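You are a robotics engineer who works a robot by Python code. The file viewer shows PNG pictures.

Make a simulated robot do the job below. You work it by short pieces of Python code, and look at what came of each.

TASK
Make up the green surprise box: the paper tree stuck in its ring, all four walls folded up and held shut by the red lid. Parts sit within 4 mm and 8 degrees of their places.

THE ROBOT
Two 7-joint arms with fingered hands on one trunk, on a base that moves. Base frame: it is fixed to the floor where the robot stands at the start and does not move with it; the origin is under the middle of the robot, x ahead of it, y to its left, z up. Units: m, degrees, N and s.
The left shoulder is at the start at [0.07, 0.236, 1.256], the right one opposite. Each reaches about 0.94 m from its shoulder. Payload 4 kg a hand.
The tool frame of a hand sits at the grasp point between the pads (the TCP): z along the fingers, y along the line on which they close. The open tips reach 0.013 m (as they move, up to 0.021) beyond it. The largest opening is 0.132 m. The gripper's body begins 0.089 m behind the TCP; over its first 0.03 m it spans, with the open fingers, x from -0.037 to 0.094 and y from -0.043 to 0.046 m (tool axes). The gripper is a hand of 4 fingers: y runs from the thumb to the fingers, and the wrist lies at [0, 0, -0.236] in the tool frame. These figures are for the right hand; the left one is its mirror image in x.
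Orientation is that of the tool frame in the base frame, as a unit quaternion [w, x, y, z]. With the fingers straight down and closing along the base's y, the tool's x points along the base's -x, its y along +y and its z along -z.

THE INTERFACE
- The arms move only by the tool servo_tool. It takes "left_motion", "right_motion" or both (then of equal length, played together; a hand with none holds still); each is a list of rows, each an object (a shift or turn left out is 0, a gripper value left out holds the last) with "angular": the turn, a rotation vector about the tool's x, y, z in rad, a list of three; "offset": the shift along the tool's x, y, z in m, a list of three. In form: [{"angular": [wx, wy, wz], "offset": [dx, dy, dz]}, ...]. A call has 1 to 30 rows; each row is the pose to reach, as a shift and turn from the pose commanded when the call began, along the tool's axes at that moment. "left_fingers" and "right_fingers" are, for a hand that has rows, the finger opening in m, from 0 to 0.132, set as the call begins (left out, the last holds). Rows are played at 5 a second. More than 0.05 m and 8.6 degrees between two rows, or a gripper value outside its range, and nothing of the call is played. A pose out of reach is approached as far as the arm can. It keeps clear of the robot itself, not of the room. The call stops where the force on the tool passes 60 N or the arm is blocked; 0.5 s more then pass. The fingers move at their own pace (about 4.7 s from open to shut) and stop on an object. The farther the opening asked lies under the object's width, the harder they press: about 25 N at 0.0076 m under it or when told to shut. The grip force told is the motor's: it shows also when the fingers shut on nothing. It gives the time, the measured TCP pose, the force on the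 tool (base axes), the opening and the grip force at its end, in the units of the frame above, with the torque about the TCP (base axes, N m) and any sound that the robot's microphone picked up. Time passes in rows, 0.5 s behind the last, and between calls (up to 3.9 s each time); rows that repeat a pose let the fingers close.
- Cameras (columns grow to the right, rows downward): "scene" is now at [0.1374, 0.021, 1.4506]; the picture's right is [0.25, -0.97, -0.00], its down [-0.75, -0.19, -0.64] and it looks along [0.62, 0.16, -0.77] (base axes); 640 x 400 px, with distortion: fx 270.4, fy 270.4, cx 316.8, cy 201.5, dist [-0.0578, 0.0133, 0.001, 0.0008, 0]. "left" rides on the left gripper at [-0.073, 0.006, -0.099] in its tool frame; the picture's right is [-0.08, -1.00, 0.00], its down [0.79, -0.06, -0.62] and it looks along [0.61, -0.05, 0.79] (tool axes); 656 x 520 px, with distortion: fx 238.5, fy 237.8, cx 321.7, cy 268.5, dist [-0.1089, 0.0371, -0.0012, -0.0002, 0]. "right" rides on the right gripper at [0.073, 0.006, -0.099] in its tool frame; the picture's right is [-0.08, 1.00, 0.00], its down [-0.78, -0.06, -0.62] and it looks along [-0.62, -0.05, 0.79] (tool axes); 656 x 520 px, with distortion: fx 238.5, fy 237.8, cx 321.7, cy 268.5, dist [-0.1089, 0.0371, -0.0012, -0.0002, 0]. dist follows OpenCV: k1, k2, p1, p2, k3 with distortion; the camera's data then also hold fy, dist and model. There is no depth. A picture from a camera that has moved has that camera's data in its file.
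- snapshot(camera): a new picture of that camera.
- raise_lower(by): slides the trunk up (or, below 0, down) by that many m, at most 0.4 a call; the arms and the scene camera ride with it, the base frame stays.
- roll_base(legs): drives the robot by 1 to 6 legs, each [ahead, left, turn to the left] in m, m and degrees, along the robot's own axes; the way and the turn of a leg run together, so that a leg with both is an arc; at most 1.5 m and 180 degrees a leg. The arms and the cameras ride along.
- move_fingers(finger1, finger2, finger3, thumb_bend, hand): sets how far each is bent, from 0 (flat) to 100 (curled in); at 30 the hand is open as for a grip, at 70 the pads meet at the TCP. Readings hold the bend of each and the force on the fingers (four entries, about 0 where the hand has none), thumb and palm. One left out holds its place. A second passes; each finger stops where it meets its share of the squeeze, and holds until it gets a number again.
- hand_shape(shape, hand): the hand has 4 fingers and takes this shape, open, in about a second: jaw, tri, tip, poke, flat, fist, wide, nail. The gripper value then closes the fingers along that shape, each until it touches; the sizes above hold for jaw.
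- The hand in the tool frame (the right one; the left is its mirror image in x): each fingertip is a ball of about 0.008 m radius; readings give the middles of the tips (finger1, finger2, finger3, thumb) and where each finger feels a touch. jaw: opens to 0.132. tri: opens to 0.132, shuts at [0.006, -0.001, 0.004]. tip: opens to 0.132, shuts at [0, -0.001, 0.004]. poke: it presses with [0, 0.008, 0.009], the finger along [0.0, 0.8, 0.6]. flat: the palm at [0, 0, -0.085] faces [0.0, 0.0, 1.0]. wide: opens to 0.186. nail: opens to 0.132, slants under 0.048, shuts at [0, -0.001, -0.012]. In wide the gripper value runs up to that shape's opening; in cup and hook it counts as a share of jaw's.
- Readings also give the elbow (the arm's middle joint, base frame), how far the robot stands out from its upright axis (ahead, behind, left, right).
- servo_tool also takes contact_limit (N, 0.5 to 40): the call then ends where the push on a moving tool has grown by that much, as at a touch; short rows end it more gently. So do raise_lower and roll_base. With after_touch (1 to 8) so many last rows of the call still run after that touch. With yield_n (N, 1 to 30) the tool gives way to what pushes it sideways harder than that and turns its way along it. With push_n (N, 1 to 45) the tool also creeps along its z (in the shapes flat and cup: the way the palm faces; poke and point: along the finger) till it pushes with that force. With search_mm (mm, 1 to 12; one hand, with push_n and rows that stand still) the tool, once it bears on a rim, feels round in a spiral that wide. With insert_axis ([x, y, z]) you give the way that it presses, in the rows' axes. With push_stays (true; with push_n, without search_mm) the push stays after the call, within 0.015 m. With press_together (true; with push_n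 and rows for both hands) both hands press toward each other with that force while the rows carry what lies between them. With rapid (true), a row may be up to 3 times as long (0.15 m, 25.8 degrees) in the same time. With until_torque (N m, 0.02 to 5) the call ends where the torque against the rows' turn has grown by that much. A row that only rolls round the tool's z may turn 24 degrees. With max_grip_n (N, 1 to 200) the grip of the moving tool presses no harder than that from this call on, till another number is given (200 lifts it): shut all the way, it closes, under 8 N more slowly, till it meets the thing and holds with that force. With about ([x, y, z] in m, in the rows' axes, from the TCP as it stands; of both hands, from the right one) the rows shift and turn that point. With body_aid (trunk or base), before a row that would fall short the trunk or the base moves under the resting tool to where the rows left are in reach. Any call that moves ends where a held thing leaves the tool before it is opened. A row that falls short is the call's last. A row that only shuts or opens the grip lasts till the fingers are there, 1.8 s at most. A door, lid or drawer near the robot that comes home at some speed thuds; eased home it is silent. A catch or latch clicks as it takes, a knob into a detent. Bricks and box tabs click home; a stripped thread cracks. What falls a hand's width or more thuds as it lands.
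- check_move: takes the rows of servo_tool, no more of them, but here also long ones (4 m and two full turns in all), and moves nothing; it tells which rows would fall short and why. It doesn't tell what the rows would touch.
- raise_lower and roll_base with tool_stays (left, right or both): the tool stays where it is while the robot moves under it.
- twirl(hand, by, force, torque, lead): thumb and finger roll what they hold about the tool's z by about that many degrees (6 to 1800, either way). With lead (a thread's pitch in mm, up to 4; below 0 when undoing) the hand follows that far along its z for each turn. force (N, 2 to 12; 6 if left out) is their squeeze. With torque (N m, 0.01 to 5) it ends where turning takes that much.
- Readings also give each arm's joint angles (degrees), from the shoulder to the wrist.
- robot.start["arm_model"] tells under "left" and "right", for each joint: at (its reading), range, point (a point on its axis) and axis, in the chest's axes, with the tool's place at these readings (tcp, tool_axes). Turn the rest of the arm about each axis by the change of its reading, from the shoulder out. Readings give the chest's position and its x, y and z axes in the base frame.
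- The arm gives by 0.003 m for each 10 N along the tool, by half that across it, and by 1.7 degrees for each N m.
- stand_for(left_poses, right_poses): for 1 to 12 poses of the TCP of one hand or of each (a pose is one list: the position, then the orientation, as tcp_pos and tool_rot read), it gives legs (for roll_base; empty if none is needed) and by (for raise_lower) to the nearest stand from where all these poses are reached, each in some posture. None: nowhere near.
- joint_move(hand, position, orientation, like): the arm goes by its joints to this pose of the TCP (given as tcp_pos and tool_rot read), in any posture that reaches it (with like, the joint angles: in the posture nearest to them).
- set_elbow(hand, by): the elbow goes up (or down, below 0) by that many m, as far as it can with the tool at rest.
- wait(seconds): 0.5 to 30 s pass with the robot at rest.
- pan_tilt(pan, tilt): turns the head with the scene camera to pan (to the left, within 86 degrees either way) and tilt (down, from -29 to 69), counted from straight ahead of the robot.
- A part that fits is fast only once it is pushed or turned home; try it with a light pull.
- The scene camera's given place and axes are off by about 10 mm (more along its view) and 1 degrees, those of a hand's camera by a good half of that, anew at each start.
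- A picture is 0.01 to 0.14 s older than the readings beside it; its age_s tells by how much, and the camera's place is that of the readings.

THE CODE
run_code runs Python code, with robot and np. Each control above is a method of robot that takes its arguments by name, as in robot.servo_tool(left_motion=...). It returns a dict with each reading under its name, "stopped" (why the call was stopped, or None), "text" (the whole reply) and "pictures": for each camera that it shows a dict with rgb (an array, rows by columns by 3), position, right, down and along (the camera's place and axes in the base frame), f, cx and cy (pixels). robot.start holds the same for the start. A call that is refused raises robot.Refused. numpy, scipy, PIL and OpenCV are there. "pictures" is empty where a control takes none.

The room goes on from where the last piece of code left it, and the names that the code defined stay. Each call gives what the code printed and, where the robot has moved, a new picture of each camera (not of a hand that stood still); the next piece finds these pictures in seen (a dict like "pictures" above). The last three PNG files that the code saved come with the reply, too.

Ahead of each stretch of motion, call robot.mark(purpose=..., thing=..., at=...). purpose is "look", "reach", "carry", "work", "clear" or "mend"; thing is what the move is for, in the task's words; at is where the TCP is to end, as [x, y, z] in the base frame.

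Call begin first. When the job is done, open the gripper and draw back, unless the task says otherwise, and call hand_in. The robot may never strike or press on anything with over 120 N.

Request:
begin()

```text
The code runs in /workdir/runs/start0.
time: 0.0
left_tcp_pos: [0.4287, 0.2263, 1.0876]
left_tool_rot: [0.0, -0.001, 1.0, 0.0]
left_wrist_force: [0.5, 0.4, -0.5]
left_torque: [0.0, 0.03, 0.03]
left_opening: 0.1317
left_grasp_force: 0.1
left_shape: jaw
left_bend: [30.0, 30.0, 30.0, 30.0]
left_finger forces: [0.0, 0.1, 0.1, 0.0, 0.1, 0.0]
left_fingertips: [[-0.0226, 0.0737, 0.004], [0.0002, 0.074, 0.0044], [0.023, 0.0738, 0.0056], [0.0004, -0.0762, 0.0041]]
left_joint angles: [132.2, 47.2, -113.9, 125.2, -80.9, 27.3, -105.7]
left_elbow: [0.2684, 0.4699, 1.4185]
right_tcp_pos: [0.4199, -0.4692, 1.0252]
right_tool_rot: [0.0, 0.001, 1.0, 0.0]
right_wrist_force: [0.2, 0.5, 0.4]
right_torque: [0.03, 0.01, 0.0]
right_opening: 0.132
right_grasp_force: 0.0
right_shape: jaw
right_bend: [30.0, 30.0, 30.0, 30.0]
right_finger forces: [0.0, 0.1, 0.0, 0.0, 0.0, 0.0]
right_fingertips: [[0.0229, 0.0742, 0.0045], [0.0002, 0.0738, 0.0051], [-0.0227, 0.0744, 0.0058], [-0.0006, -0.0748, 0.0032]]
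right_joint angles: [-14.1, 123.4, 3.2, 114.7, -63.8, 23.7, 35.4]
right_elbow: [0.1441, -0.5234, 1.4365]
trunk travel left (down, up): [-0.736, 0.204]
robot x, y, heading: [0.0014, 0.0018, 0.1]
stands out: [0.529, 0.288, 0.547, 0.608]
chest position: [0.003, -0.0016, 1.2561]
chest axes: [[1.0, 0.0, -0.0027], [0.0, 1.0, 0.0006], [0.0027, -0.0006, 1.0]]
head pan, tilt: [14.7, 50.4]
at 0 s; pictures: scene, right, left
```

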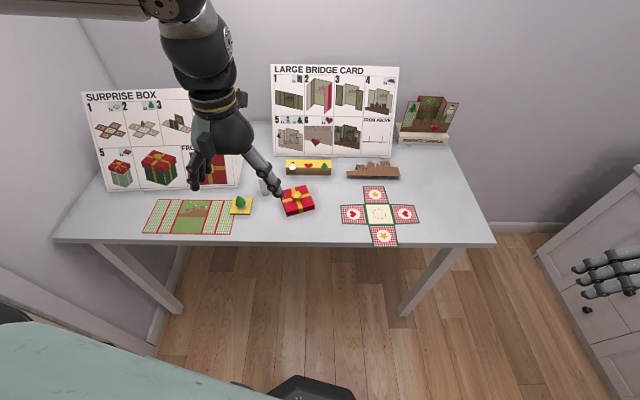

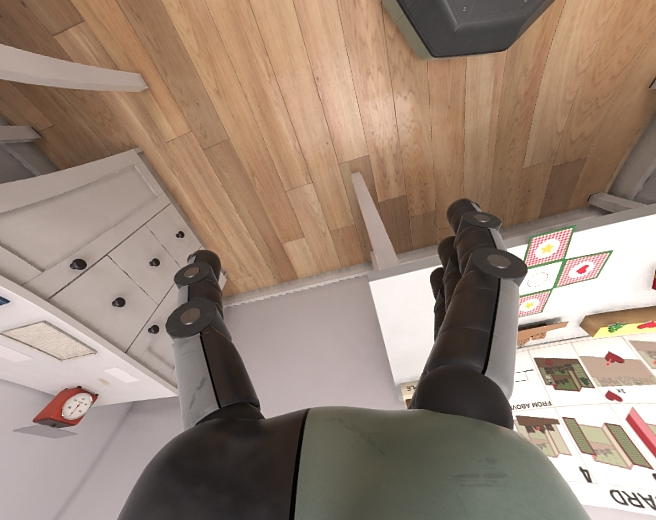

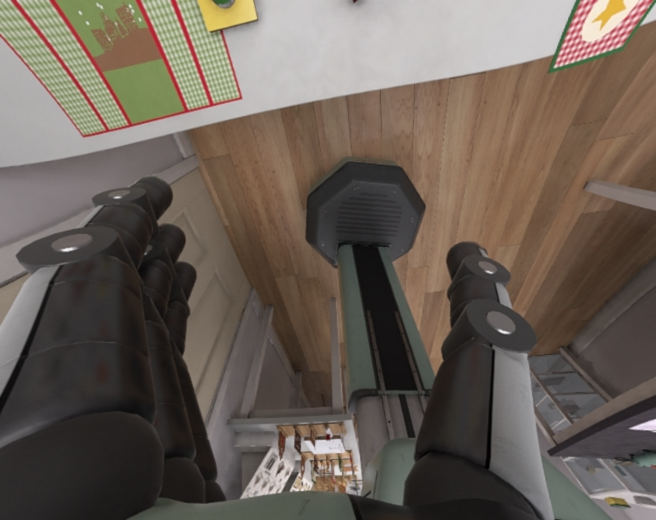

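```python
from PIL import Image
import cv2, json
s=robot.start
print([k for k in s])
P=s['pictures']
for k,v in P.items():
    print(k,{a:(b if a!='rgb' else b.shape) for a,b in v.items()})
print(s['arm_model'])
def crop(rgb,box,scale,name):
    im=Image.fromarray(np.asarray(rgb).astype(np.uint8)).crop(box)
    im=im.resize((int(im.width*scale),int(im.height*scale)),Image.BICUBIC)
    im.save(name)
crop(P['scene']['rgb'],(70,80,270,200),6,'a.png')
crop(P['scene']['rgb'],(215,140,435,260),6,'b.png')
crop(P['scene']['rgb'],(260,55,480,165),6,'c.png')
```

```text
['stopped', 'text', 'time', 'left_tcp_pos', 'left_tool_rot', 'left_wrist_force', 'left_torque', 'left_opening', 'left_grasp_force', 'left_shape', 'left_bend', 'left_finger forces', 'left_fingertips', 'left_joint angles', 'left_elbow', 'right_tcp_pos', 'right_tool_rot', 'right_wrist_force', 'right_torque', 'right_opening', 'right_grasp_force', 'right_shape', 'right_bend', 'right_finger forces', 'right_fingertips', 'right_joint angles', 'right_elbow', 'trunk travel left (down, up)', 'robot x, y, heading', 'stands out', 'chest position', 'chest axes', 'head pan, tilt', 'pictures', 'arm_model']
scene {'position': array([0.1374, 0.021 , 1.4506]), 'right': array([ 0.2535, -0.9673, -0.0013]), 'down': array([-0.7466, -0.1948, -0.6361]), 'along': array([ 0.6151,  0.1622, -0.7716]), 'f': 270.4, 'cx': 316.8, 'cy': 201.5, 'fy': 270.4, 'dist': array([-0.0578,  0.0133,  0.001 ,  0.0008,  0.    ]), 'model': 'radial', 'age_s': 0.042, 'rgb': (400, 640, 3)}
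right {'position': array([ 0.3468, -0.464 ,  1.1251]), 'right': array([7.540e-02, 9.971e-01, 5.000e-04]), 'down': array([ 0.7855, -0.0597,  0.6159]), 'along': array([ 0.6142, -0.0461, -0.7878]), 'f': 238.5, 'cx': 321.7, 'cy': 268.5, 'fy': 237.8, 'dist': array([-0.1089,  0.0371, -0.0012, -0.0002,  0.    ]), 'model': 'radial', 'age_s': 0.038, 'rgb': (520, 656, 3)}
left {'position': array([0.5022, 0.2334, 1.1858]), 'right': array([ 0.0773, -0.997 , -0.0028]), 'down': array([-0.7848, -0.0625,  0.6165]), 'along': array([-0.6149, -0.0455, -0.7873]), 'f': 238.5, 'cx': 321.7, 'cy': 268.5, 'fy': 237.8, 'dist': array([-0.1089,  0.0371, -0.0012, -0.0002,  0.    ]), 'model': 'radial', 'age_s': 0.049, 'rgb': (520, 656, 3)}
{'left': {'at': [132.23, 47.24, -113.93, 125.22, -80.9, 27.27, -105.73], 'range': [[-66.0, 170.0], [-23.0, 147.0], [-147.0, 147.0], [2.0, 144.0], [-84.0, 84.0], [-115.0, 115.0], [-172.0, 172.0]], 'point': [[0.0666, 0.163, 0.0004], [0.0666, 0.2363, 0.0003], [0.1188, 0.3128, 0.048], [0.2649, 0.4719, 0.164], [0.3867, 0.2188, 0.1397], [0.4216, 0.2286, 0.07], [0.4219, 0.2286, 0.015]], 'axis': [[0.0, -1.0, 0.0006], [-0.6741, 0.0005, 0.7386], [-0.5015, -0.7345, -0.4572], [0.3963, 0.2748, -0.876], [-0.8532, -0.2422, -0.4619], [-0.2721, 0.9623, -0.0019], [-0.0046, 0.0007, 1.0]], 'slides': [False, False, False, False, False, False, False], 'tcp': [0.4227, 0.2284, -0.1663], 'tool_axes': [[-1.0, -0.0011, -0.0046], [-0.0011, 1.0, -0.0007], [0.0046, -0.0007, -1.0]]}, 'right': {'at': [-14.06, 123.39, 3.18, 114.65, -63.83, 23.71, 35.42], 'range': [[-66.0, 170.0], [-23.0, 147.0], [-147.0, 147.0], [2.0, 144.0], [-84.0, 84.0], [-115.0, 115.0], [-172.0, 172.0]], 'point': [[0.0666, -0.1615, 0.0006], [0.0666, -0.2347, 0.0006], [0.0804, -0.3217, 0.0563], [0.1433, -0.5237, 0.1802], [0.3941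, -0.4418, 0.0808], [0.4127, -0.4675, 0.009], [0.4129, -0.4675, -0.046]], 'axis': [[0.0, -1.0, 0.0006], [-0.9707, 0.0002, 0.2404], [0.1323, -0.8346, 0.5347], [0.1465, 0.5499, 0.8223], [0.5291, -0.7459, 0.4046], [0.8147, 0.5799, 0.0035], [0.0045, -0.0003, -1.0]], 'slides': [False, False, False, False, False, False, False], 'tcp': [0.4137, -0.4676, -0.2273], 'tool_axes': [[-1.0, -0.0003, -0.0045], [-0.0003, 1.0, -0.0003], [0.0045, -0.0003, -1.0]]}}
at 0 s; pictures: a.png, b.png, c.png
```

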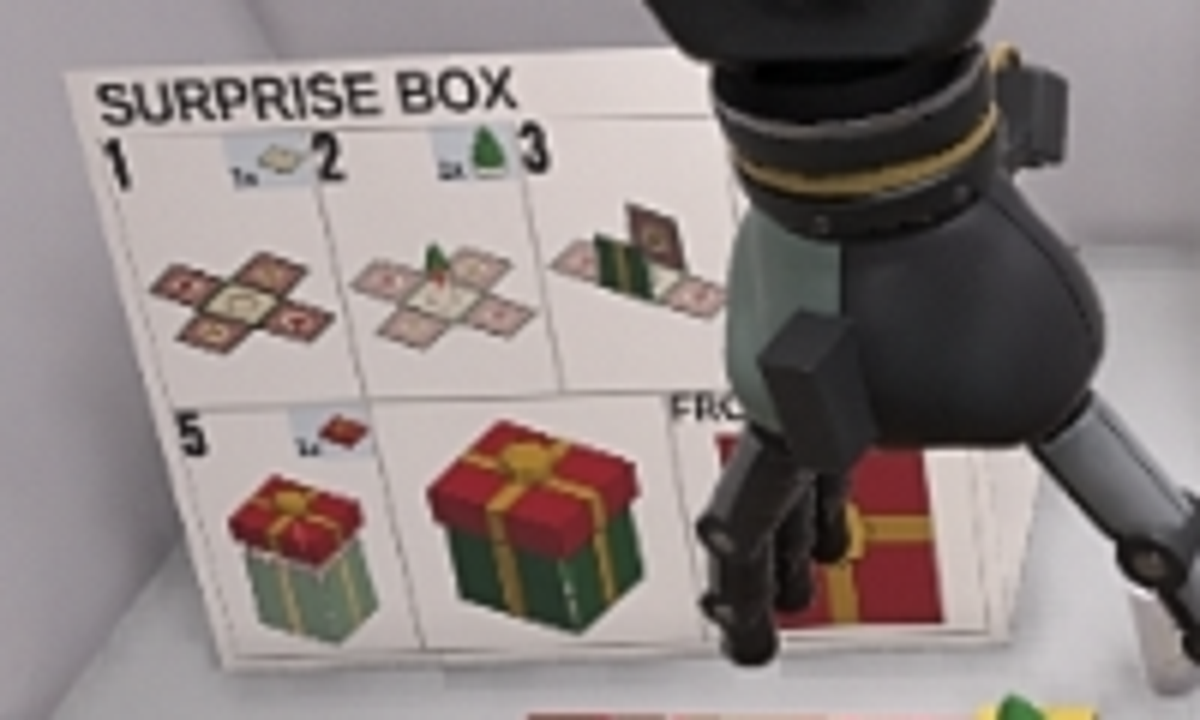

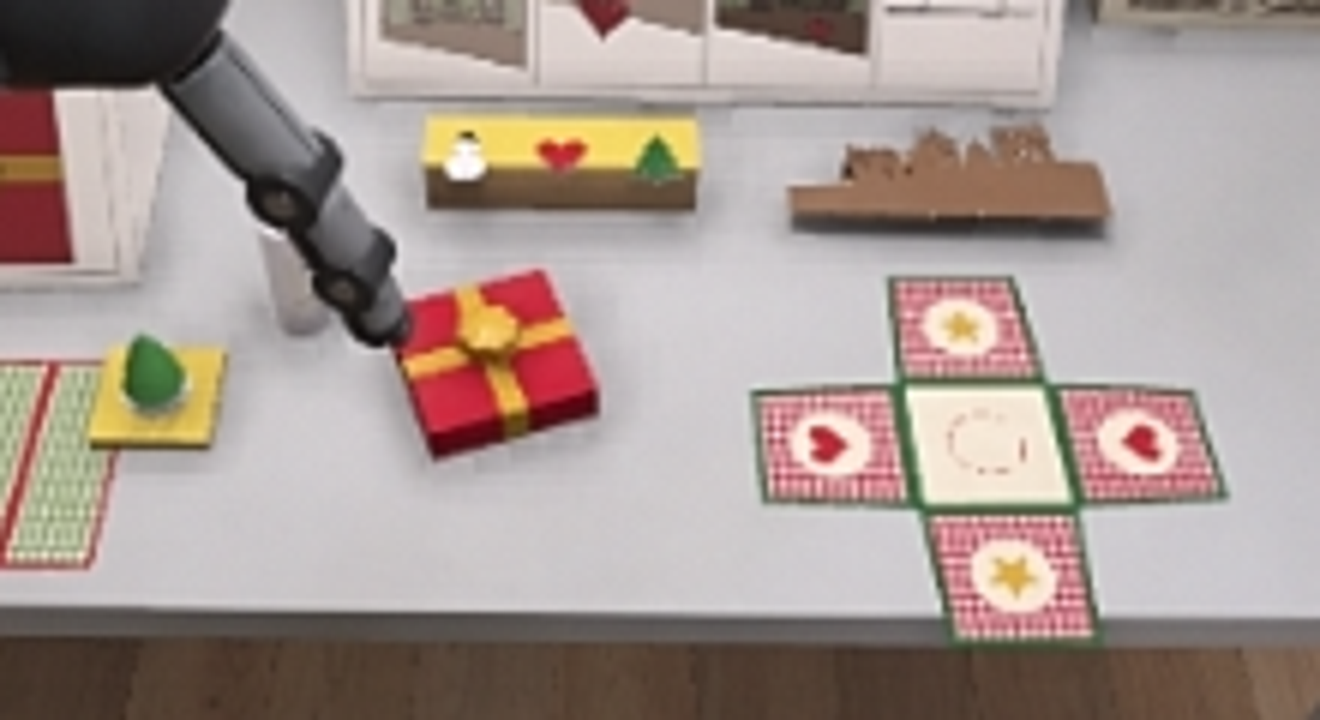

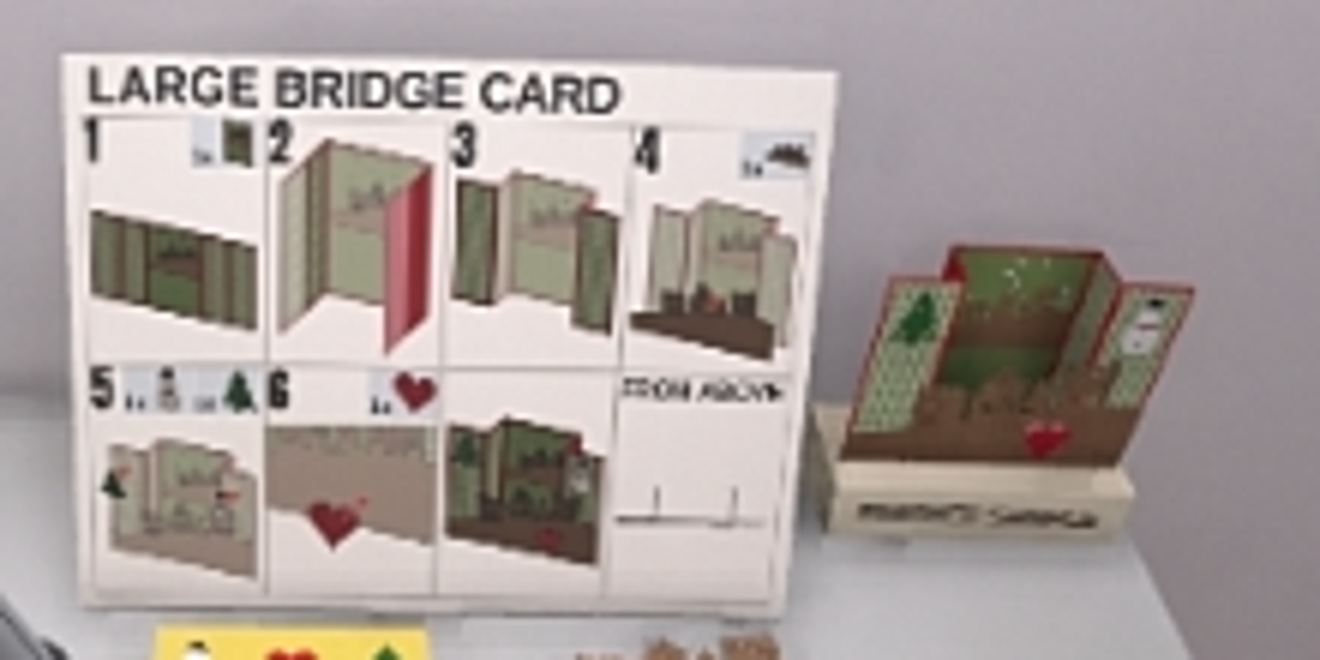

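```python
from scipy.spatial.transform import Rotation as Rot
def K(c): return np.array([[c['f'],0,c['cx']],[0,c.get('fy',c['f']),c['cy']],[0,0,1.]])
def Rc(c):
    M=np.array([c['right'],c['down'],c['along']]).T
    u,_,vt=np.linalg.svd(M); return u@vt
def ray(c,uv):
    p=cv2.undistortPointsIter(np.array([[uv]],float),K(c),np.array(c['dist'],float),None,None,(3,100,1e-9))[0,0]
    d=Rc(c)@np.array([p[0],p[1],1.]); return np.array(c['position'],float),d/np.linalg.norm(d)
def onz(c,uv,z):
    o,d=ray(c,uv); return o+d*(z-o[2])/d[2]
def proj(c,X):
    X=np.atleast_2d(np.array(X,float)); Xc=(X-np.array(c['position']))@Rc(c)
    return cv2.projectPoints(Xc,np.zeros(3),np.zeros(3),K(c),np.array(c['dist'],float))[0][:,0]
def tri(obs):
    A=np.zeros((3,3));b=np.zeros(3)
    for c,uv in obs:
        o,d=ray(c,uv);M=np.eye(3)-np.outer(d,d);A+=M;b+=M@o
    X=np.linalg.solve(A,b)
    return X,[np.round(proj(c,X)[0]-uv,1) for c,uv in obs]
def avg(cam,n=8):
    ims=[];
    for i in range(n):
        r=robot.snapshot(camera=cam); c=r['pictures'][cam]; ims.append(np.asarray(c['rgb']).astype(float))
    c=dict(c); c['rgb']=np.mean(ims,0).round().astype(np.uint8); return c
def cropg(c,box,scale,name,step=10,pts=None):
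    from PIL import ImageDraw
    rgb=c['rgb'] if isinstance(c,dict) else c
    im=Image.fromarray(np.asarray(rgb).astype(np.uint8)).crop(box)
    im=im.resize((int(im.width*scale),int(im.height*scale)),Image.BICUBIC)
    d=ImageDraw.Draw(im)
    for x in range((box[0]//step+1)*step,box[2],step):
        X=(x-box[0]+.5)*scale; d.line([(X,0),(X,8)],fill=(0,0,255)); d.text((X-8,9),str(x),fill=(0,0,255))
    for y in range((box[1]//step+1)*step,box[3],step):
        Y=(y-box[1]+.5)*scale; d.line([(0,Y),(8,Y)],fill=(0,0,255)); d.text((10,Y-5),str(y),fill=(0,0,255))
    if pts is not None:
        for p in pts:
            X=(p[0]-box[0]+.5)*scale;Y=(p[1]-box[1]+.5)*scale
            d.line([(X-4,Y),(X+4,Y)],fill=(0,255,255));d.line([(X,Y-4),(X,Y+4)],fill=(0,255,255))
    im.save(name)
S0=avg('scene');L0=avg('left');R0=avg('right')
print(robot.snapshot(camera='scene')['text'])
cropg(S0,(330,175,430,255),12,'a.png')
cropg(R0,(505,215,635,335),9,'b.png')
cropg(L0,(170,0,400,110),5,'c.png')
```

```text
taken
at 0 s; pictures: a.png, b.png, c.png
```

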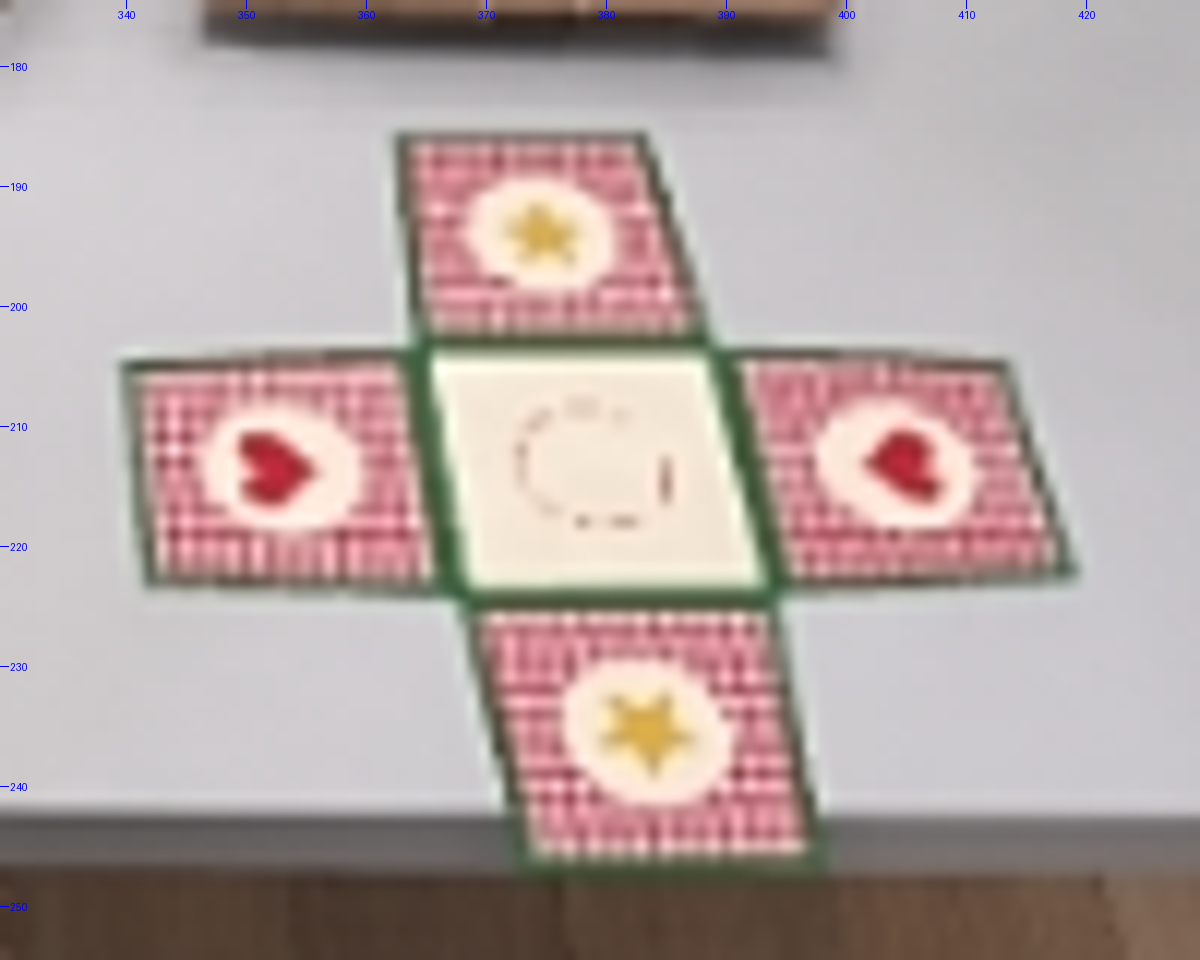

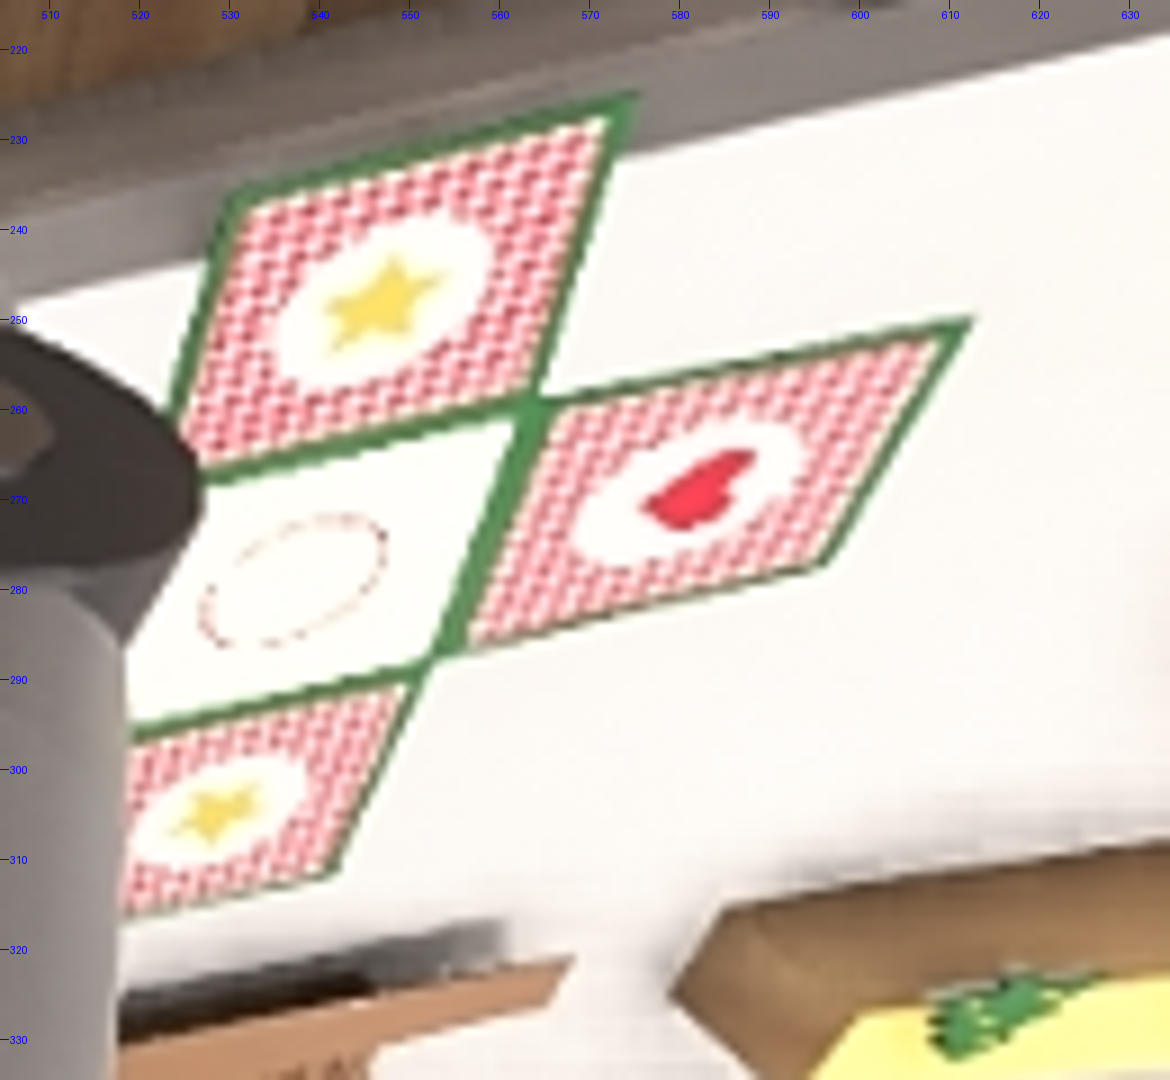

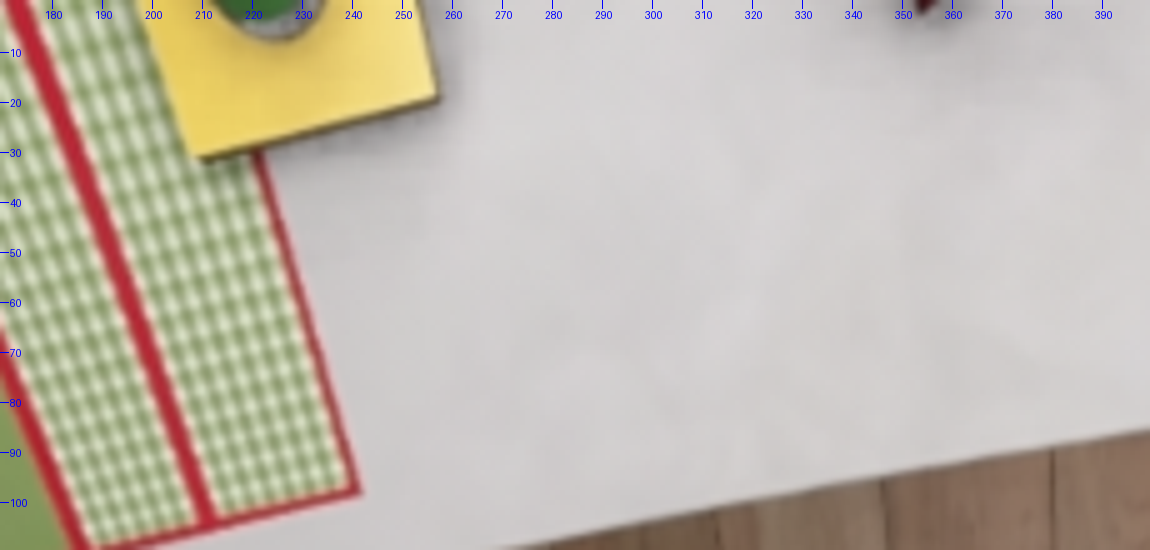

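```python
cropg(L0,(530,0,656,90),9,'a.png')
cropg(S0,(220,170,330,230),11,'b.png')
sc=lambda X,Y:(330+X/12-.5,175+Y/12-.5)
rc=lambda X,Y:(505+X/9-.5,215+Y/9-.5)
pairs={'nearL':((520,872),(640,92)),'nearR':((828,872),(228,192)),'leftnear':((146,588),(976,316)),'leftfar':((120,362),(828,567)),'farL':((394,131),(338,878)),
'ring':((592,464),(294,580)),'star_n':((648,732),(382,305)),'heartL':((274,470),(697,490)),'star_f':((543,233),(217,812))}
for k,(a,b) in pairs.items():
    X,e=tri([(S0,sc(*a)),(R0,rc(*b))]);print(k,X.round(4),e)
```

```text
nearL [ 0.555  -0.0342  0.7752] [array([ 0.1, -0.6]), array([ 0. , -0.9])]
nearR [ 0.5735 -0.1058  0.7739] [array([ 0.1, -0.4]), array([ 0. , -0.7])]
leftnear [0.6145 0.0681 0.7747] [array([ 0.2, -0.8]), array([ 0.1, -1.3])]
leftfar [0.6868 0.0894 0.773 ] [array([ 0.2, -0.8]), array([ 0. , -1.3])]
farL [0.7904 0.0304 0.7726] [array([ 0.3, -0.8]), array([ 0. , -1.3])]
ring [ 0.6822 -0.0374  0.7733] [array([ 0.1, -0.4]), array([ 0. , -0.6])]
star_n [ 0.6022 -0.0599  0.7752] [array([ 0.1, -0.6]), array([ 0., -1.])]
heartL [0.6601 0.0431 0.7738] [array([ 0.2, -0.7]), array([ 0. , -1.1])]
star_f [ 0.7628 -0.0155  0.7714] [array([ 0.3, -0.7]), array([ 0. , -1.1])]
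at 0 s; pictures: a.png, b.png
```

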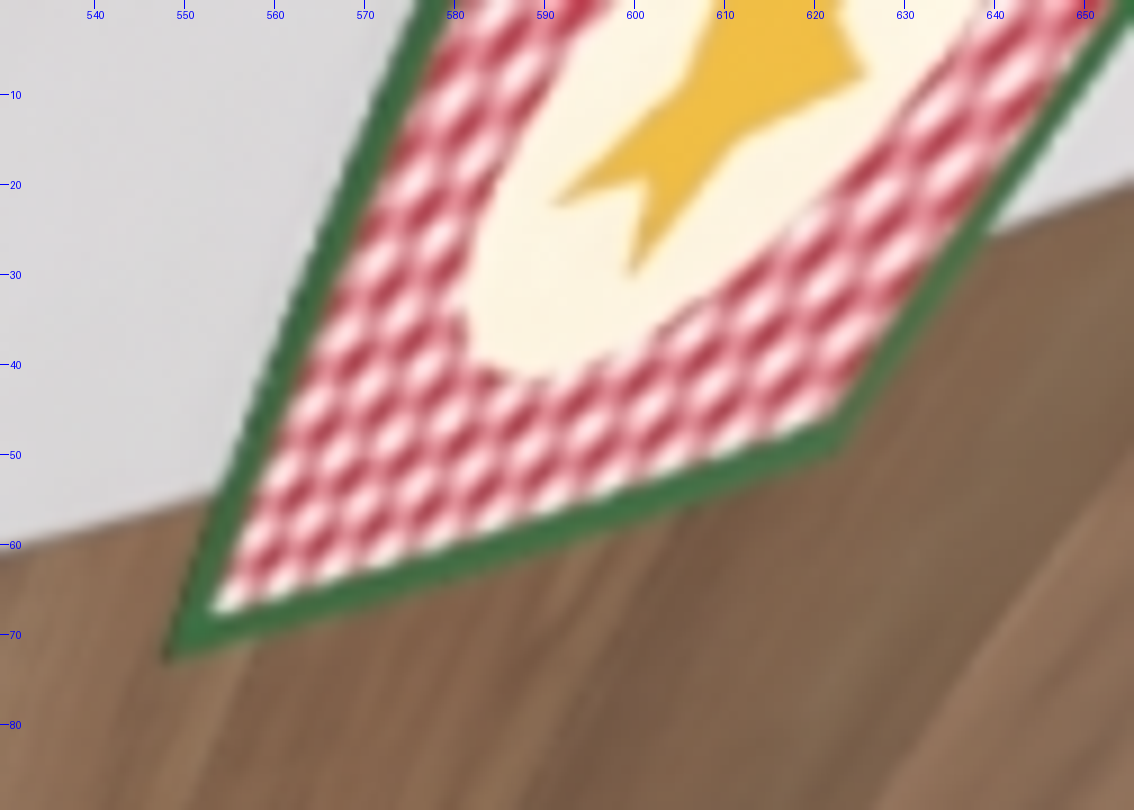

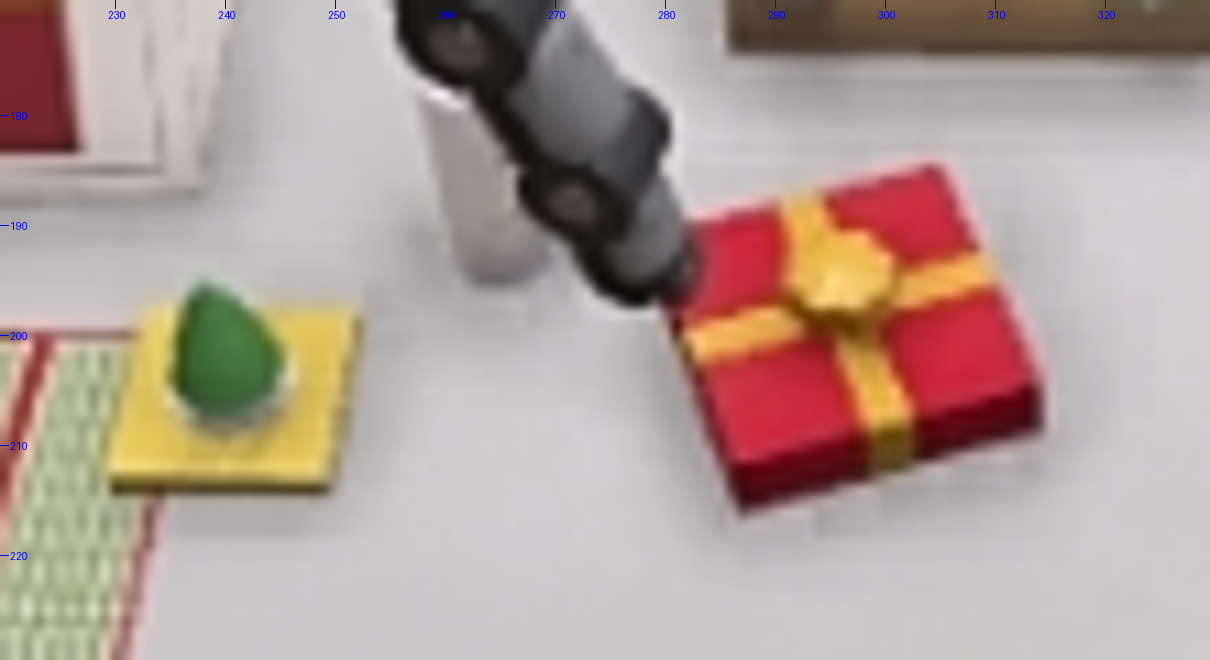

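```python
print(tri([(S0,sc(520,872)),(R0,rc(640,92)),(L0,(547.5,73))]))
print(tri([(S0,sc(828,872)),(R0,rc(228,192)),(L0,(623,49.5))]))
print(tri([(R0,rc(640,92)),(L0,(547.5,73))]))
print(tri([(R0,rc(228,192)),(L0,(623,49.5))]))
print('pad',tri([(S0,(229.3,212.8)),(L0,(208.5,31))]),tri([(S0,(249.5,213.2)),(L0,(257,18.5))]))
print('card',tri([(S0,(229.9,234.7)),(L0,(242,99))]),tri([(S0,(141,233)),(L0,(82,137))]))
for n,uv in {'lidnearL_bottom':(286.8,216.5),'lidR_b':(314.3,208.6),'stick':(264.5,193),'edge1':(330,242.5),'edge2':(430,242.6),'edge0':(60,238),'edge3':(495,242),'bridgeL':(347,178),'bridgeR':(399,179)}.items(): print(n,onz(S0,uv,.772).round(4))
for z in (.79,.795,.80):
  print([onz(S0,uv,z).round(4) for uv in [(286.3,212.3),(313.8,204),(305,184.3)]])
for uv in [(412,342),(714,342),(785,598),(457,598),(1010,360),(1082,577),(648,130)]: print(onz(S0,sc(*uv),.773).round(4))
```

```text
(array([ 0.54629625, -0.04698172,  0.79435258]), [array([ 5.4, -0.4]), array([5.8, 0.1]), array([-12.9,   1.8])])
(array([ 0.5642529 , -0.11634191,  0.79398233]), [array([ 5.3, -0.4]), array([4.6, 0.9]), array([-19.3,   5.3])])
(array([ 0.54626142, -0.05956047,  0.79678748]), [array([-0.7,  1.3]), array([-2. ,  2.2])])
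(array([ 0.5637184 , -0.12840263,  0.79710239]), [array([-0.8,  2. ]), array([-5.5,  4.7])])
pad (array([0.54850302, 0.38863347, 0.80097255]), [array([4.7, 0.2]), array([-10.4,   4.6])]) (array([0.55991562, 0.32583264, 0.80992649]), [array([ 4.6, -0.7]), array([-9.9,  7.2])])
card (array([0.48124549, 0.35663158, 0.79398771]), [array([4.6, 0.1]), array([-8.3,  3.8])]) (array([0.41902456, 0.63160928, 0.77572804]), [array([3.3, 1.9]), array([-9.2,  0. ])])
lidnearL_bottom [0.5962 0.2387 0.772 ]
lidR_b [0.648  0.1639 0.772 ]
stick [0.6699 0.3425 0.772 ]
edge1 [0.5393 0.0877 0.772 ]
edge2 [ 0.6116 -0.1948  0.772 ]
edge0 [0.3407 0.8884 0.772 ]
edge3 [ 0.6617 -0.3846  0.772 ]
bridgeL [0.8084 0.0883 0.772 ]
bridgeR [ 0.8503 -0.0895  0.772 ]
[array([0.5988, 0.2396, 0.79  ]), array([0.6518, 0.1664, 0.79  ]), array([0.7261, 0.217 , 0.79  ])]
[array([0.5953, 0.2379, 0.795 ]), array([0.6479, 0.1653, 0.795 ]), array([0.7217, 0.2155, 0.795 ])]
[array([0.5919, 0.2363, 0.8   ]), array([0.644 , 0.1642, 0.8   ]), array([0.7172, 0.214 , 0.8   ])]
[0.7099 0.0146 0.773 ]
[ 0.7306 -0.0647  0.773 ]
[ 0.6505 -0.0897  0.773 ]
[ 0.6295 -0.0088  0.773 ]
[ 0.7447 -0.1431  0.773 ]
[ 0.6763 -0.1635  0.773 ]
[ 0.8048 -0.0395  0.773 ]
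at 0 s; pictures: none, as the robot has not moved
```

```python
from scipy.optimize import least_squares
AM=s['arm_model']
def fk(hand,q,full=False):
    m=AM[hand];R=np.eye(3);t=np.zeros(3);pts=[]
    for i in range(7):
        a=np.array(m['axis'][i]);a=a/np.linalg.norm(a);p=np.array(m['point'][i])
        pts.append(R@p+t)
        th=np.radians(q[i]-m['at'][i]);Kx=np.array([[0,-a[2],a[1]],[a[2],0,-a[0]],[-a[1],a[0],0]])
        Ri=np.eye(3)+np.sin(th)*Kx+(1-np.cos(th))*Kx@Kx
        t=t+R@(p-Ri@p);R=R@Ri
    Pp=R@np.array(m['tcp'])+t;Rt=R@np.array(m['tool_axes']).T
    return (Pp,Rt,np.array(pts)) if full else (Pp,Rt)
def ik(hand,p,R,q0,w=0.0005):
    rg=np.array(AM[hand]['range']);mid=rg.mean(1);half=(rg[:,1]-rg[:,0])/2
    def f(q):
        P_,R_=fk(hand,q)
        return np.r_[P_-p,0.2*Rot.from_matrix(R_.T@R).as_rotvec(),w*((q-mid)/half)**3*4]
    r=least_squares(f,np.clip(q0,rg[:,0]+2.1,rg[:,1]-2.1),bounds=(rg[:,0]+2,rg[:,1]-2),x_scale=30,max_nfev=60)
    return r.x,np.linalg.norm(r.fun[:6])
def Rzy(z,y):
    z=np.array(z,float);z/=np.linalg.norm(z);y=np.array(y,float);y=y-z*(y@z);y/=np.linalg.norm(y)
    return np.array([np.cross(y,z),y,z]).T
def Rdown(a): return Rzy([0,0,-1],[np.cos(np.radians(a)),np.sin(np.radians(a)),0])
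for h in ('left','right'):
    P_,R_,pts=fk(h,[0,0,0,2,0,0,0],True);print(h,P_.round(3),R_.round(2),pts.round(3))
for h in ('left','right'):
  for ahead,dz in((0.46,-0.45),(0.46,-0.37),(0.58,-0.45),(0.58,-0.37)):
    print(h,ahead,dz)
    for a in (180,135,90,45,0,-45,-90,-135):
        q,e=ik(h,np.array([ahead,0,dz]),Rdown(a),np.array([40,60,-20,70,-50,40,0.]))
        print('  ',a,q.round(0),round(e,4))
```

```text
left [ 0.09   0.236 -0.943] [[-0.    1.    0.04]
 [ 1.    0.   -0.  ]
 [-0.    0.04 -1.  ]] [[ 0.067  0.163  0.   ]
 [ 0.067  0.236  0.   ]
 [ 0.067  0.236 -0.104]
 [ 0.099  0.236 -0.347]
 [ 0.078  0.236 -0.628]
 [ 0.081  0.236 -0.707]
 [ 0.083  0.236 -0.761]]
right [ 0.09  -0.235 -0.942] [[ 0.    1.    0.04]
 [ 1.   -0.   -0.  ]
 [-0.    0.04 -1.  ]] [[ 0.067 -0.162  0.001]
 [ 0.067 -0.235  0.001]
 [ 0.067 -0.235 -0.104]
 [ 0.099 -0.235 -0.347]
 [ 0.078 -0.235 -0.628]
 [ 0.081 -0.235 -0.706]
 [ 0.083 -0.235 -0.761]]
left 0.46 -0.45
   180 [  91.    6. -117.   93.  -63.   -0.   -3.] 0.0
   135 [  91.    6. -117.   93.  -63.   -0.  -48.] 0.0
   90 [  91.    6. -118.   93.  -63.   -0.  -93.] 0.0
   45 [  12.   -7.  -30.   99.    1. -113.   76.] 0.0018
   0 [  80.   10. -102.   90.  -77.  -10.  170.] 0.0001
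   -45 [  89.    7. -115.   93.  -65.   -2.  130.] 0.0
   -90 [  91.    6. -117.   93.  -63.   -1.   86.] 0.0
   -135 [  91.    6. -117.   93.  -63.   -0.   42.] 0.0
left 0.46 -0.37
   180 [ 104.    7. -118.  101.  -62.    9.    3.] 0.0
   135 [ 104.    7. -118.  101.  -62.    9.  -42.] 0.0
   90 [ 104.    7. -118.  101.  -62.    9.  -87.] 0.0
   45 [  11.   -6.  -30.  111.    0. -113.   76.] 0.0434
   0 [ 87.  12. -97.  95. -82.  -2. 170.] 0.0127
   -45 [ 102.    8. -116.  100.  -64.    8.  137.] 0.0
   -90 [ 103.    7. -118.  101.  -62.    9.   93.] 0.0
   -135 [ 104.    7. -118.  101.  -62.    9.   48.] 0.0
left 0.58 -0.45
   180 [  87.   -1. -116.   61.  -66.   10.  -25.] 0.0
   135 [  88.   -1. -116.   61.  -65.   10.  -70.] 0.0
   90 [  89.   -1. -118.   62.  -64.   12. -114.] 0.0
   45 [  31.  -11.  -30.   72.   26. -106.   51.] 0.0
   0 [  31.  -11.  -29.   72.   25. -106.    7.] 0.0
   -45 [  87.   -1. -115.   61.  -67.    9.  109.] 0.0
   -90 [  87.   -1. -116.   61.  -66.   10.   65.] 0.0
   -135 [  87.   -1. -116.   61.  -66.   10.   20.] 0.0
left 0.58 -0.37
   180 [ 100.    0. -120.   70.  -65.   19.  -18.] 0.0
   135 [ 100.    0. -120.   71.  -65.   19.  -63.] 0.0
   90 [ 100.    0. -121.   71.  -64.   20. -108.] 0.0
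   45 [  32.  -14.  -21.   81.    0. -113.   70.] 0.0127
   0 [  96.    2. -113.   68.  -71.   14.  158.] 0.0
   -45 [  99.    1. -118.   70.  -66.   18.  116.] 0.0
   -90 [  99.    0. -120.   70.  -65.   19.   72.] 0.0
   -135 [ 100.    0. -120.   70.  -65.   19.   27.] 0.0
right 0.46 -0.45
   180 [  91.    7. -117.   93.  -63.   -1.   -4.] 0.0
   135 [  91.    7. -117.   93.  -63.   -1.   41.] 0.0
   90 [  91.    7. -117.   93.  -63.   -1.   86.] 0.0
   45 [  89.    7. -115.   93.  -65.   -2.  130.] 0.0
   0 [  80.   10. -102.   91.  -76.  -10.  170.] 0.0001
   -45 [  12.   -7.  -30.   99.    1. -113.   75.] 0.0019
   -90 [  91.    7. -118.   94.  -63.   -0.  -93.] 0.0
   -135 [  91.    7. -117.   93.  -63.   -1.  -49.] 0.0
right 0.46 -0.37
   180 [ 104.    7. -118.  101.  -62.    9.    3.] 0.0
   135 [ 104.    7. -118.  101.  -62.    9.   48.] 0.0
   90 [ 103.    7. -118.  101.  -62.    9.   92.] 0.0
   45 [ 102.    8. -116.  100.  -64.    8.  137.] 0.0
   0 [ 87.  12. -97.  95. -82.  -2. 170.] 0.0125
   -45 [  11.   -6.  -30.  111.    0. -113.   76.] 0.0435
   -90 [ 104.    7. -118.  101.  -62.    9.  -87.] 0.0
   -135 [ 104.    7. -118.  101.  -62.    9.  -42.] 0.0
right 0.58 -0.45
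   180 [  87.   -1. -116.   62.  -66.   10.  -25.] 0.0
   135 [  87.   -1. -116.   62.  -66.   10.   20.] 0.0
   90 [  87.   -1. -116.   61.  -66.   10.   65.] 0.0
   45 [  87.   -0. -115.   61.  -67.    9.  109.] 0.0
   0 [  31.  -11.  -29.   72.   25. -106.    6.] 0.0
   -45 [  31.  -11.  -30.   72.   26. -106.   51.] 0.0
   -90 [  89.   -1. -118.   62.  -64.   12. -114.] 0.0
   -135 [  88.   -1. -116.   62.  -65.   10.  -70.] 0.0
right 0.58 -0.37
   180 [ 100.    1. -120.   71.  -65.   19.  -18.] 0.0
   135 [ 100.    1. -120.   71.  -65.   19.   27.] 0.0
   90 [  99.    1. -120.   71.  -65.   19.   72.] 0.0
   45 [  99.    1. -118.   70.  -66.   18.  116.] 0.0
   0 [  96.    2. -113.   69.  -71.   14.  158.] 0.0
   -45 [  32.  -14.  -21.   81.    0. -113.   69.] 0.013
   -90 [ 100.    0. -121.   71.  -64.   20. -108.] 0.0
   -135 [ 100.    1. -120.   71.  -65.   19.  -63.] 0.0
at 0 s; pictures: none, as the robot has not moved
```

```python
robot.mark(purpose="reach",thing="paper tree",at=[0.586,0.206,1.088])
th=np.radians(14.2)
tgt=np.array([0.226,-0.118])
# arc leg: body displacement d satisfies V(th) d = tgt
V=np.array([[np.sin(th),-(1-np.cos(th))],[1-np.cos(th),np.sin(th)]])/th
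d=np.linalg.solve(V,tgt);print(d)
r=robot.roll_base(legs=[[float(d[0]),float(d[1]),14.2]])
print(r['text'])
r=robot.pan_tilt(pan=0,tilt=58)
print(r['text'])
last=r
```

```text
[ 0.21021964 -0.14540094]
time: 2.5
left_tcp_pos: [0.5868, 0.2063, 1.0865]
left_tool_rot: [0.0, -0.123, 0.992, 0.001]
left_wrist_force: [0.0, 0.3, -0.5]
left_torque: [0.0, -0.04, -0.02]
left_opening: 0.1317
left_grasp_force: 0.2
left_shape: jaw
left_bend: [30.0, 30.0, 30.0, 30.0]
left_finger forces: [0.0, 0.0, 0.0, 0.0, 0.1, 0.0]
left_fingertips: [[-0.0226, 0.0737, 0.004], [0.0002, 0.074, 0.0044], [0.023, 0.0738, 0.0056], [0.0004, -0.0762, 0.0041]]
left_joint angles: [132.3, 47.2, -113.9, 125.2, -81.0, 27.4, -105.7]
left_elbow: [0.376, 0.4018, 1.4189]
right_tcp_pos: [0.7472, -0.4707, 1.0258]
right_tool_rot: [-0.001, -0.123, 0.992, 0.0]
right_wrist_force: [-0.7, -0.1, -0.8]
right_torque: [0.01, -0.03, -0.02]
right_opening: 0.132
right_grasp_force: 0.2
right_shape: jaw
right_bend: [30.0, 30.0, 30.0, 30.0]
right_finger forces: [0.0, 0.0, 0.0, 0.1, 0.0, 0.0]
right_fingertips: [[0.0229, 0.0742, 0.0045], [0.0002, 0.0738, 0.0051], [-0.0227, 0.0744, 0.0058], [-0.0006, -0.0748, 0.0032]]
right_joint angles: [-14.0, 123.4, 3.2, 114.7, -63.9, 23.8, 35.4]
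right_elbow: [0.4953, -0.5931, 1.4382]
trunk travel left (down, up): [-0.736, 0.204]
robot x, y, heading: [0.2238, -0.1169, 14.4]
stands out: [0.529, 0.288, 0.547, 0.608]
chest position: [0.2304, -0.1187, 1.2554]
chest axes: [[0.97, 0.2432, -0.0028], [-0.2432, 0.97, 0.0007], [0.0029, 0.0, 1.0]]
head pan, tilt: [14.7, 50.4]
time: 3.6
left_tcp_pos: [0.5869, 0.2066, 1.0865]
left_tool_rot: [0.0, -0.123, 0.992, 0.001]
left_wrist_force: [0.6, -0.2, -0.8]
left_torque: [-0.01, 0.01, -0.01]
left_opening: 0.1317
left_grasp_force: 0.1
left_shape: jaw
left_bend: [30.0, 30.0, 30.0, 30.0]
left_finger forces: [0.0, 0.1, 0.1, 0.0, 0.1, 0.1]
left_fingertips: [[-0.0226, 0.0737, 0.004], [0.0002, 0.074, 0.0044], [0.023, 0.0738, 0.0056], [0.0004, -0.0762, 0.0041]]
left_joint angles: [132.2, 47.2, -113.9, 125.2, -80.9, 27.3, -105.8]
left_elbow: [0.376, 0.4018, 1.4189]
right_tcp_pos: [0.7472, -0.4705, 1.0257]
right_tool_rot: [-0.001, -0.123, 0.992, 0.0]
right_wrist_force: [-0.8, 0.1, -0.8]
right_torque: [-0.02, 0.03, 0.01]
right_opening: 0.132
right_grasp_force: 0.0
right_shape: jaw
right_bend: [30.0, 30.0, 30.0, 30.0]
right_finger forces: [0.1, 0.0, 0.0, 0.0, 0.0, 0.0]
right_fingertips: [[0.0229, 0.0742, 0.0045], [0.0002, 0.0738, 0.0051], [-0.0227, 0.0744, 0.0058], [-0.0006, -0.0748, 0.0032]]
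right_joint angles: [-14.1, 123.4, 3.2, 114.6, -63.8, 23.8, 35.4]
right_elbow: [0.4937, -0.5911, 1.4341]
trunk travel left (down, up): [-0.736, 0.204]
robot x, y, heading: [0.2236, -0.1168, 14.4]
stands out: [0.529, 0.288, 0.547, 0.608]
chest position: [0.2301, -0.1186, 1.2554]
chest axes: [[0.97, 0.2432, -0.0028], [-0.2432, 0.97, 0.0006], [0.0029, 0.0001, 1.0]]
head pan, tilt: [-0.1, 57.9]
at 4 s; pictures: scene, right, left
```

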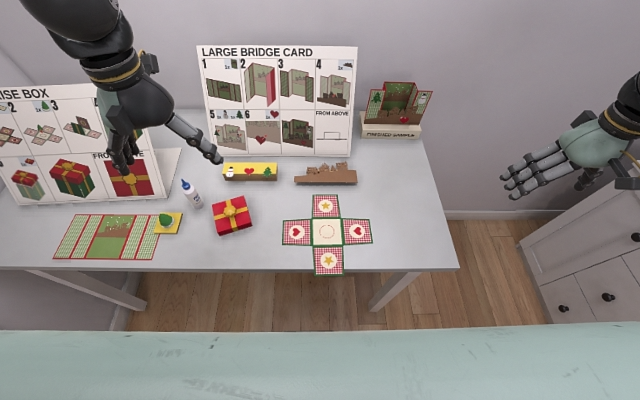

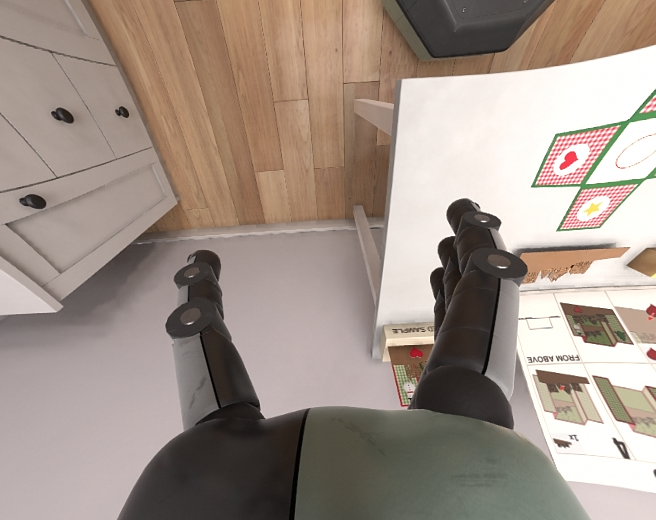

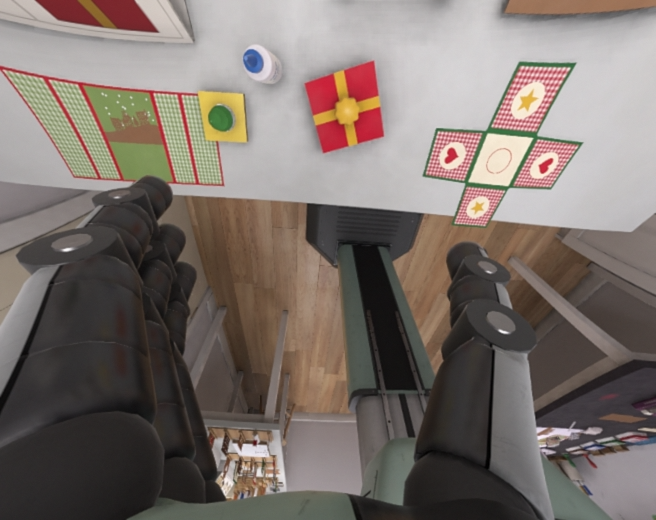

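```python
S1=avg('scene');L1=avg('left');R1=avg('right');st1=last
cropg(S1,(275,185,385,285),10,'a.png')
cropg(L1,(415,55,595,235),6,'b.png')
cropg(R1,(520,80,656,240),7,'c.png')
```

```text
at 4 s; pictures: a.png, b.png, c.png
```

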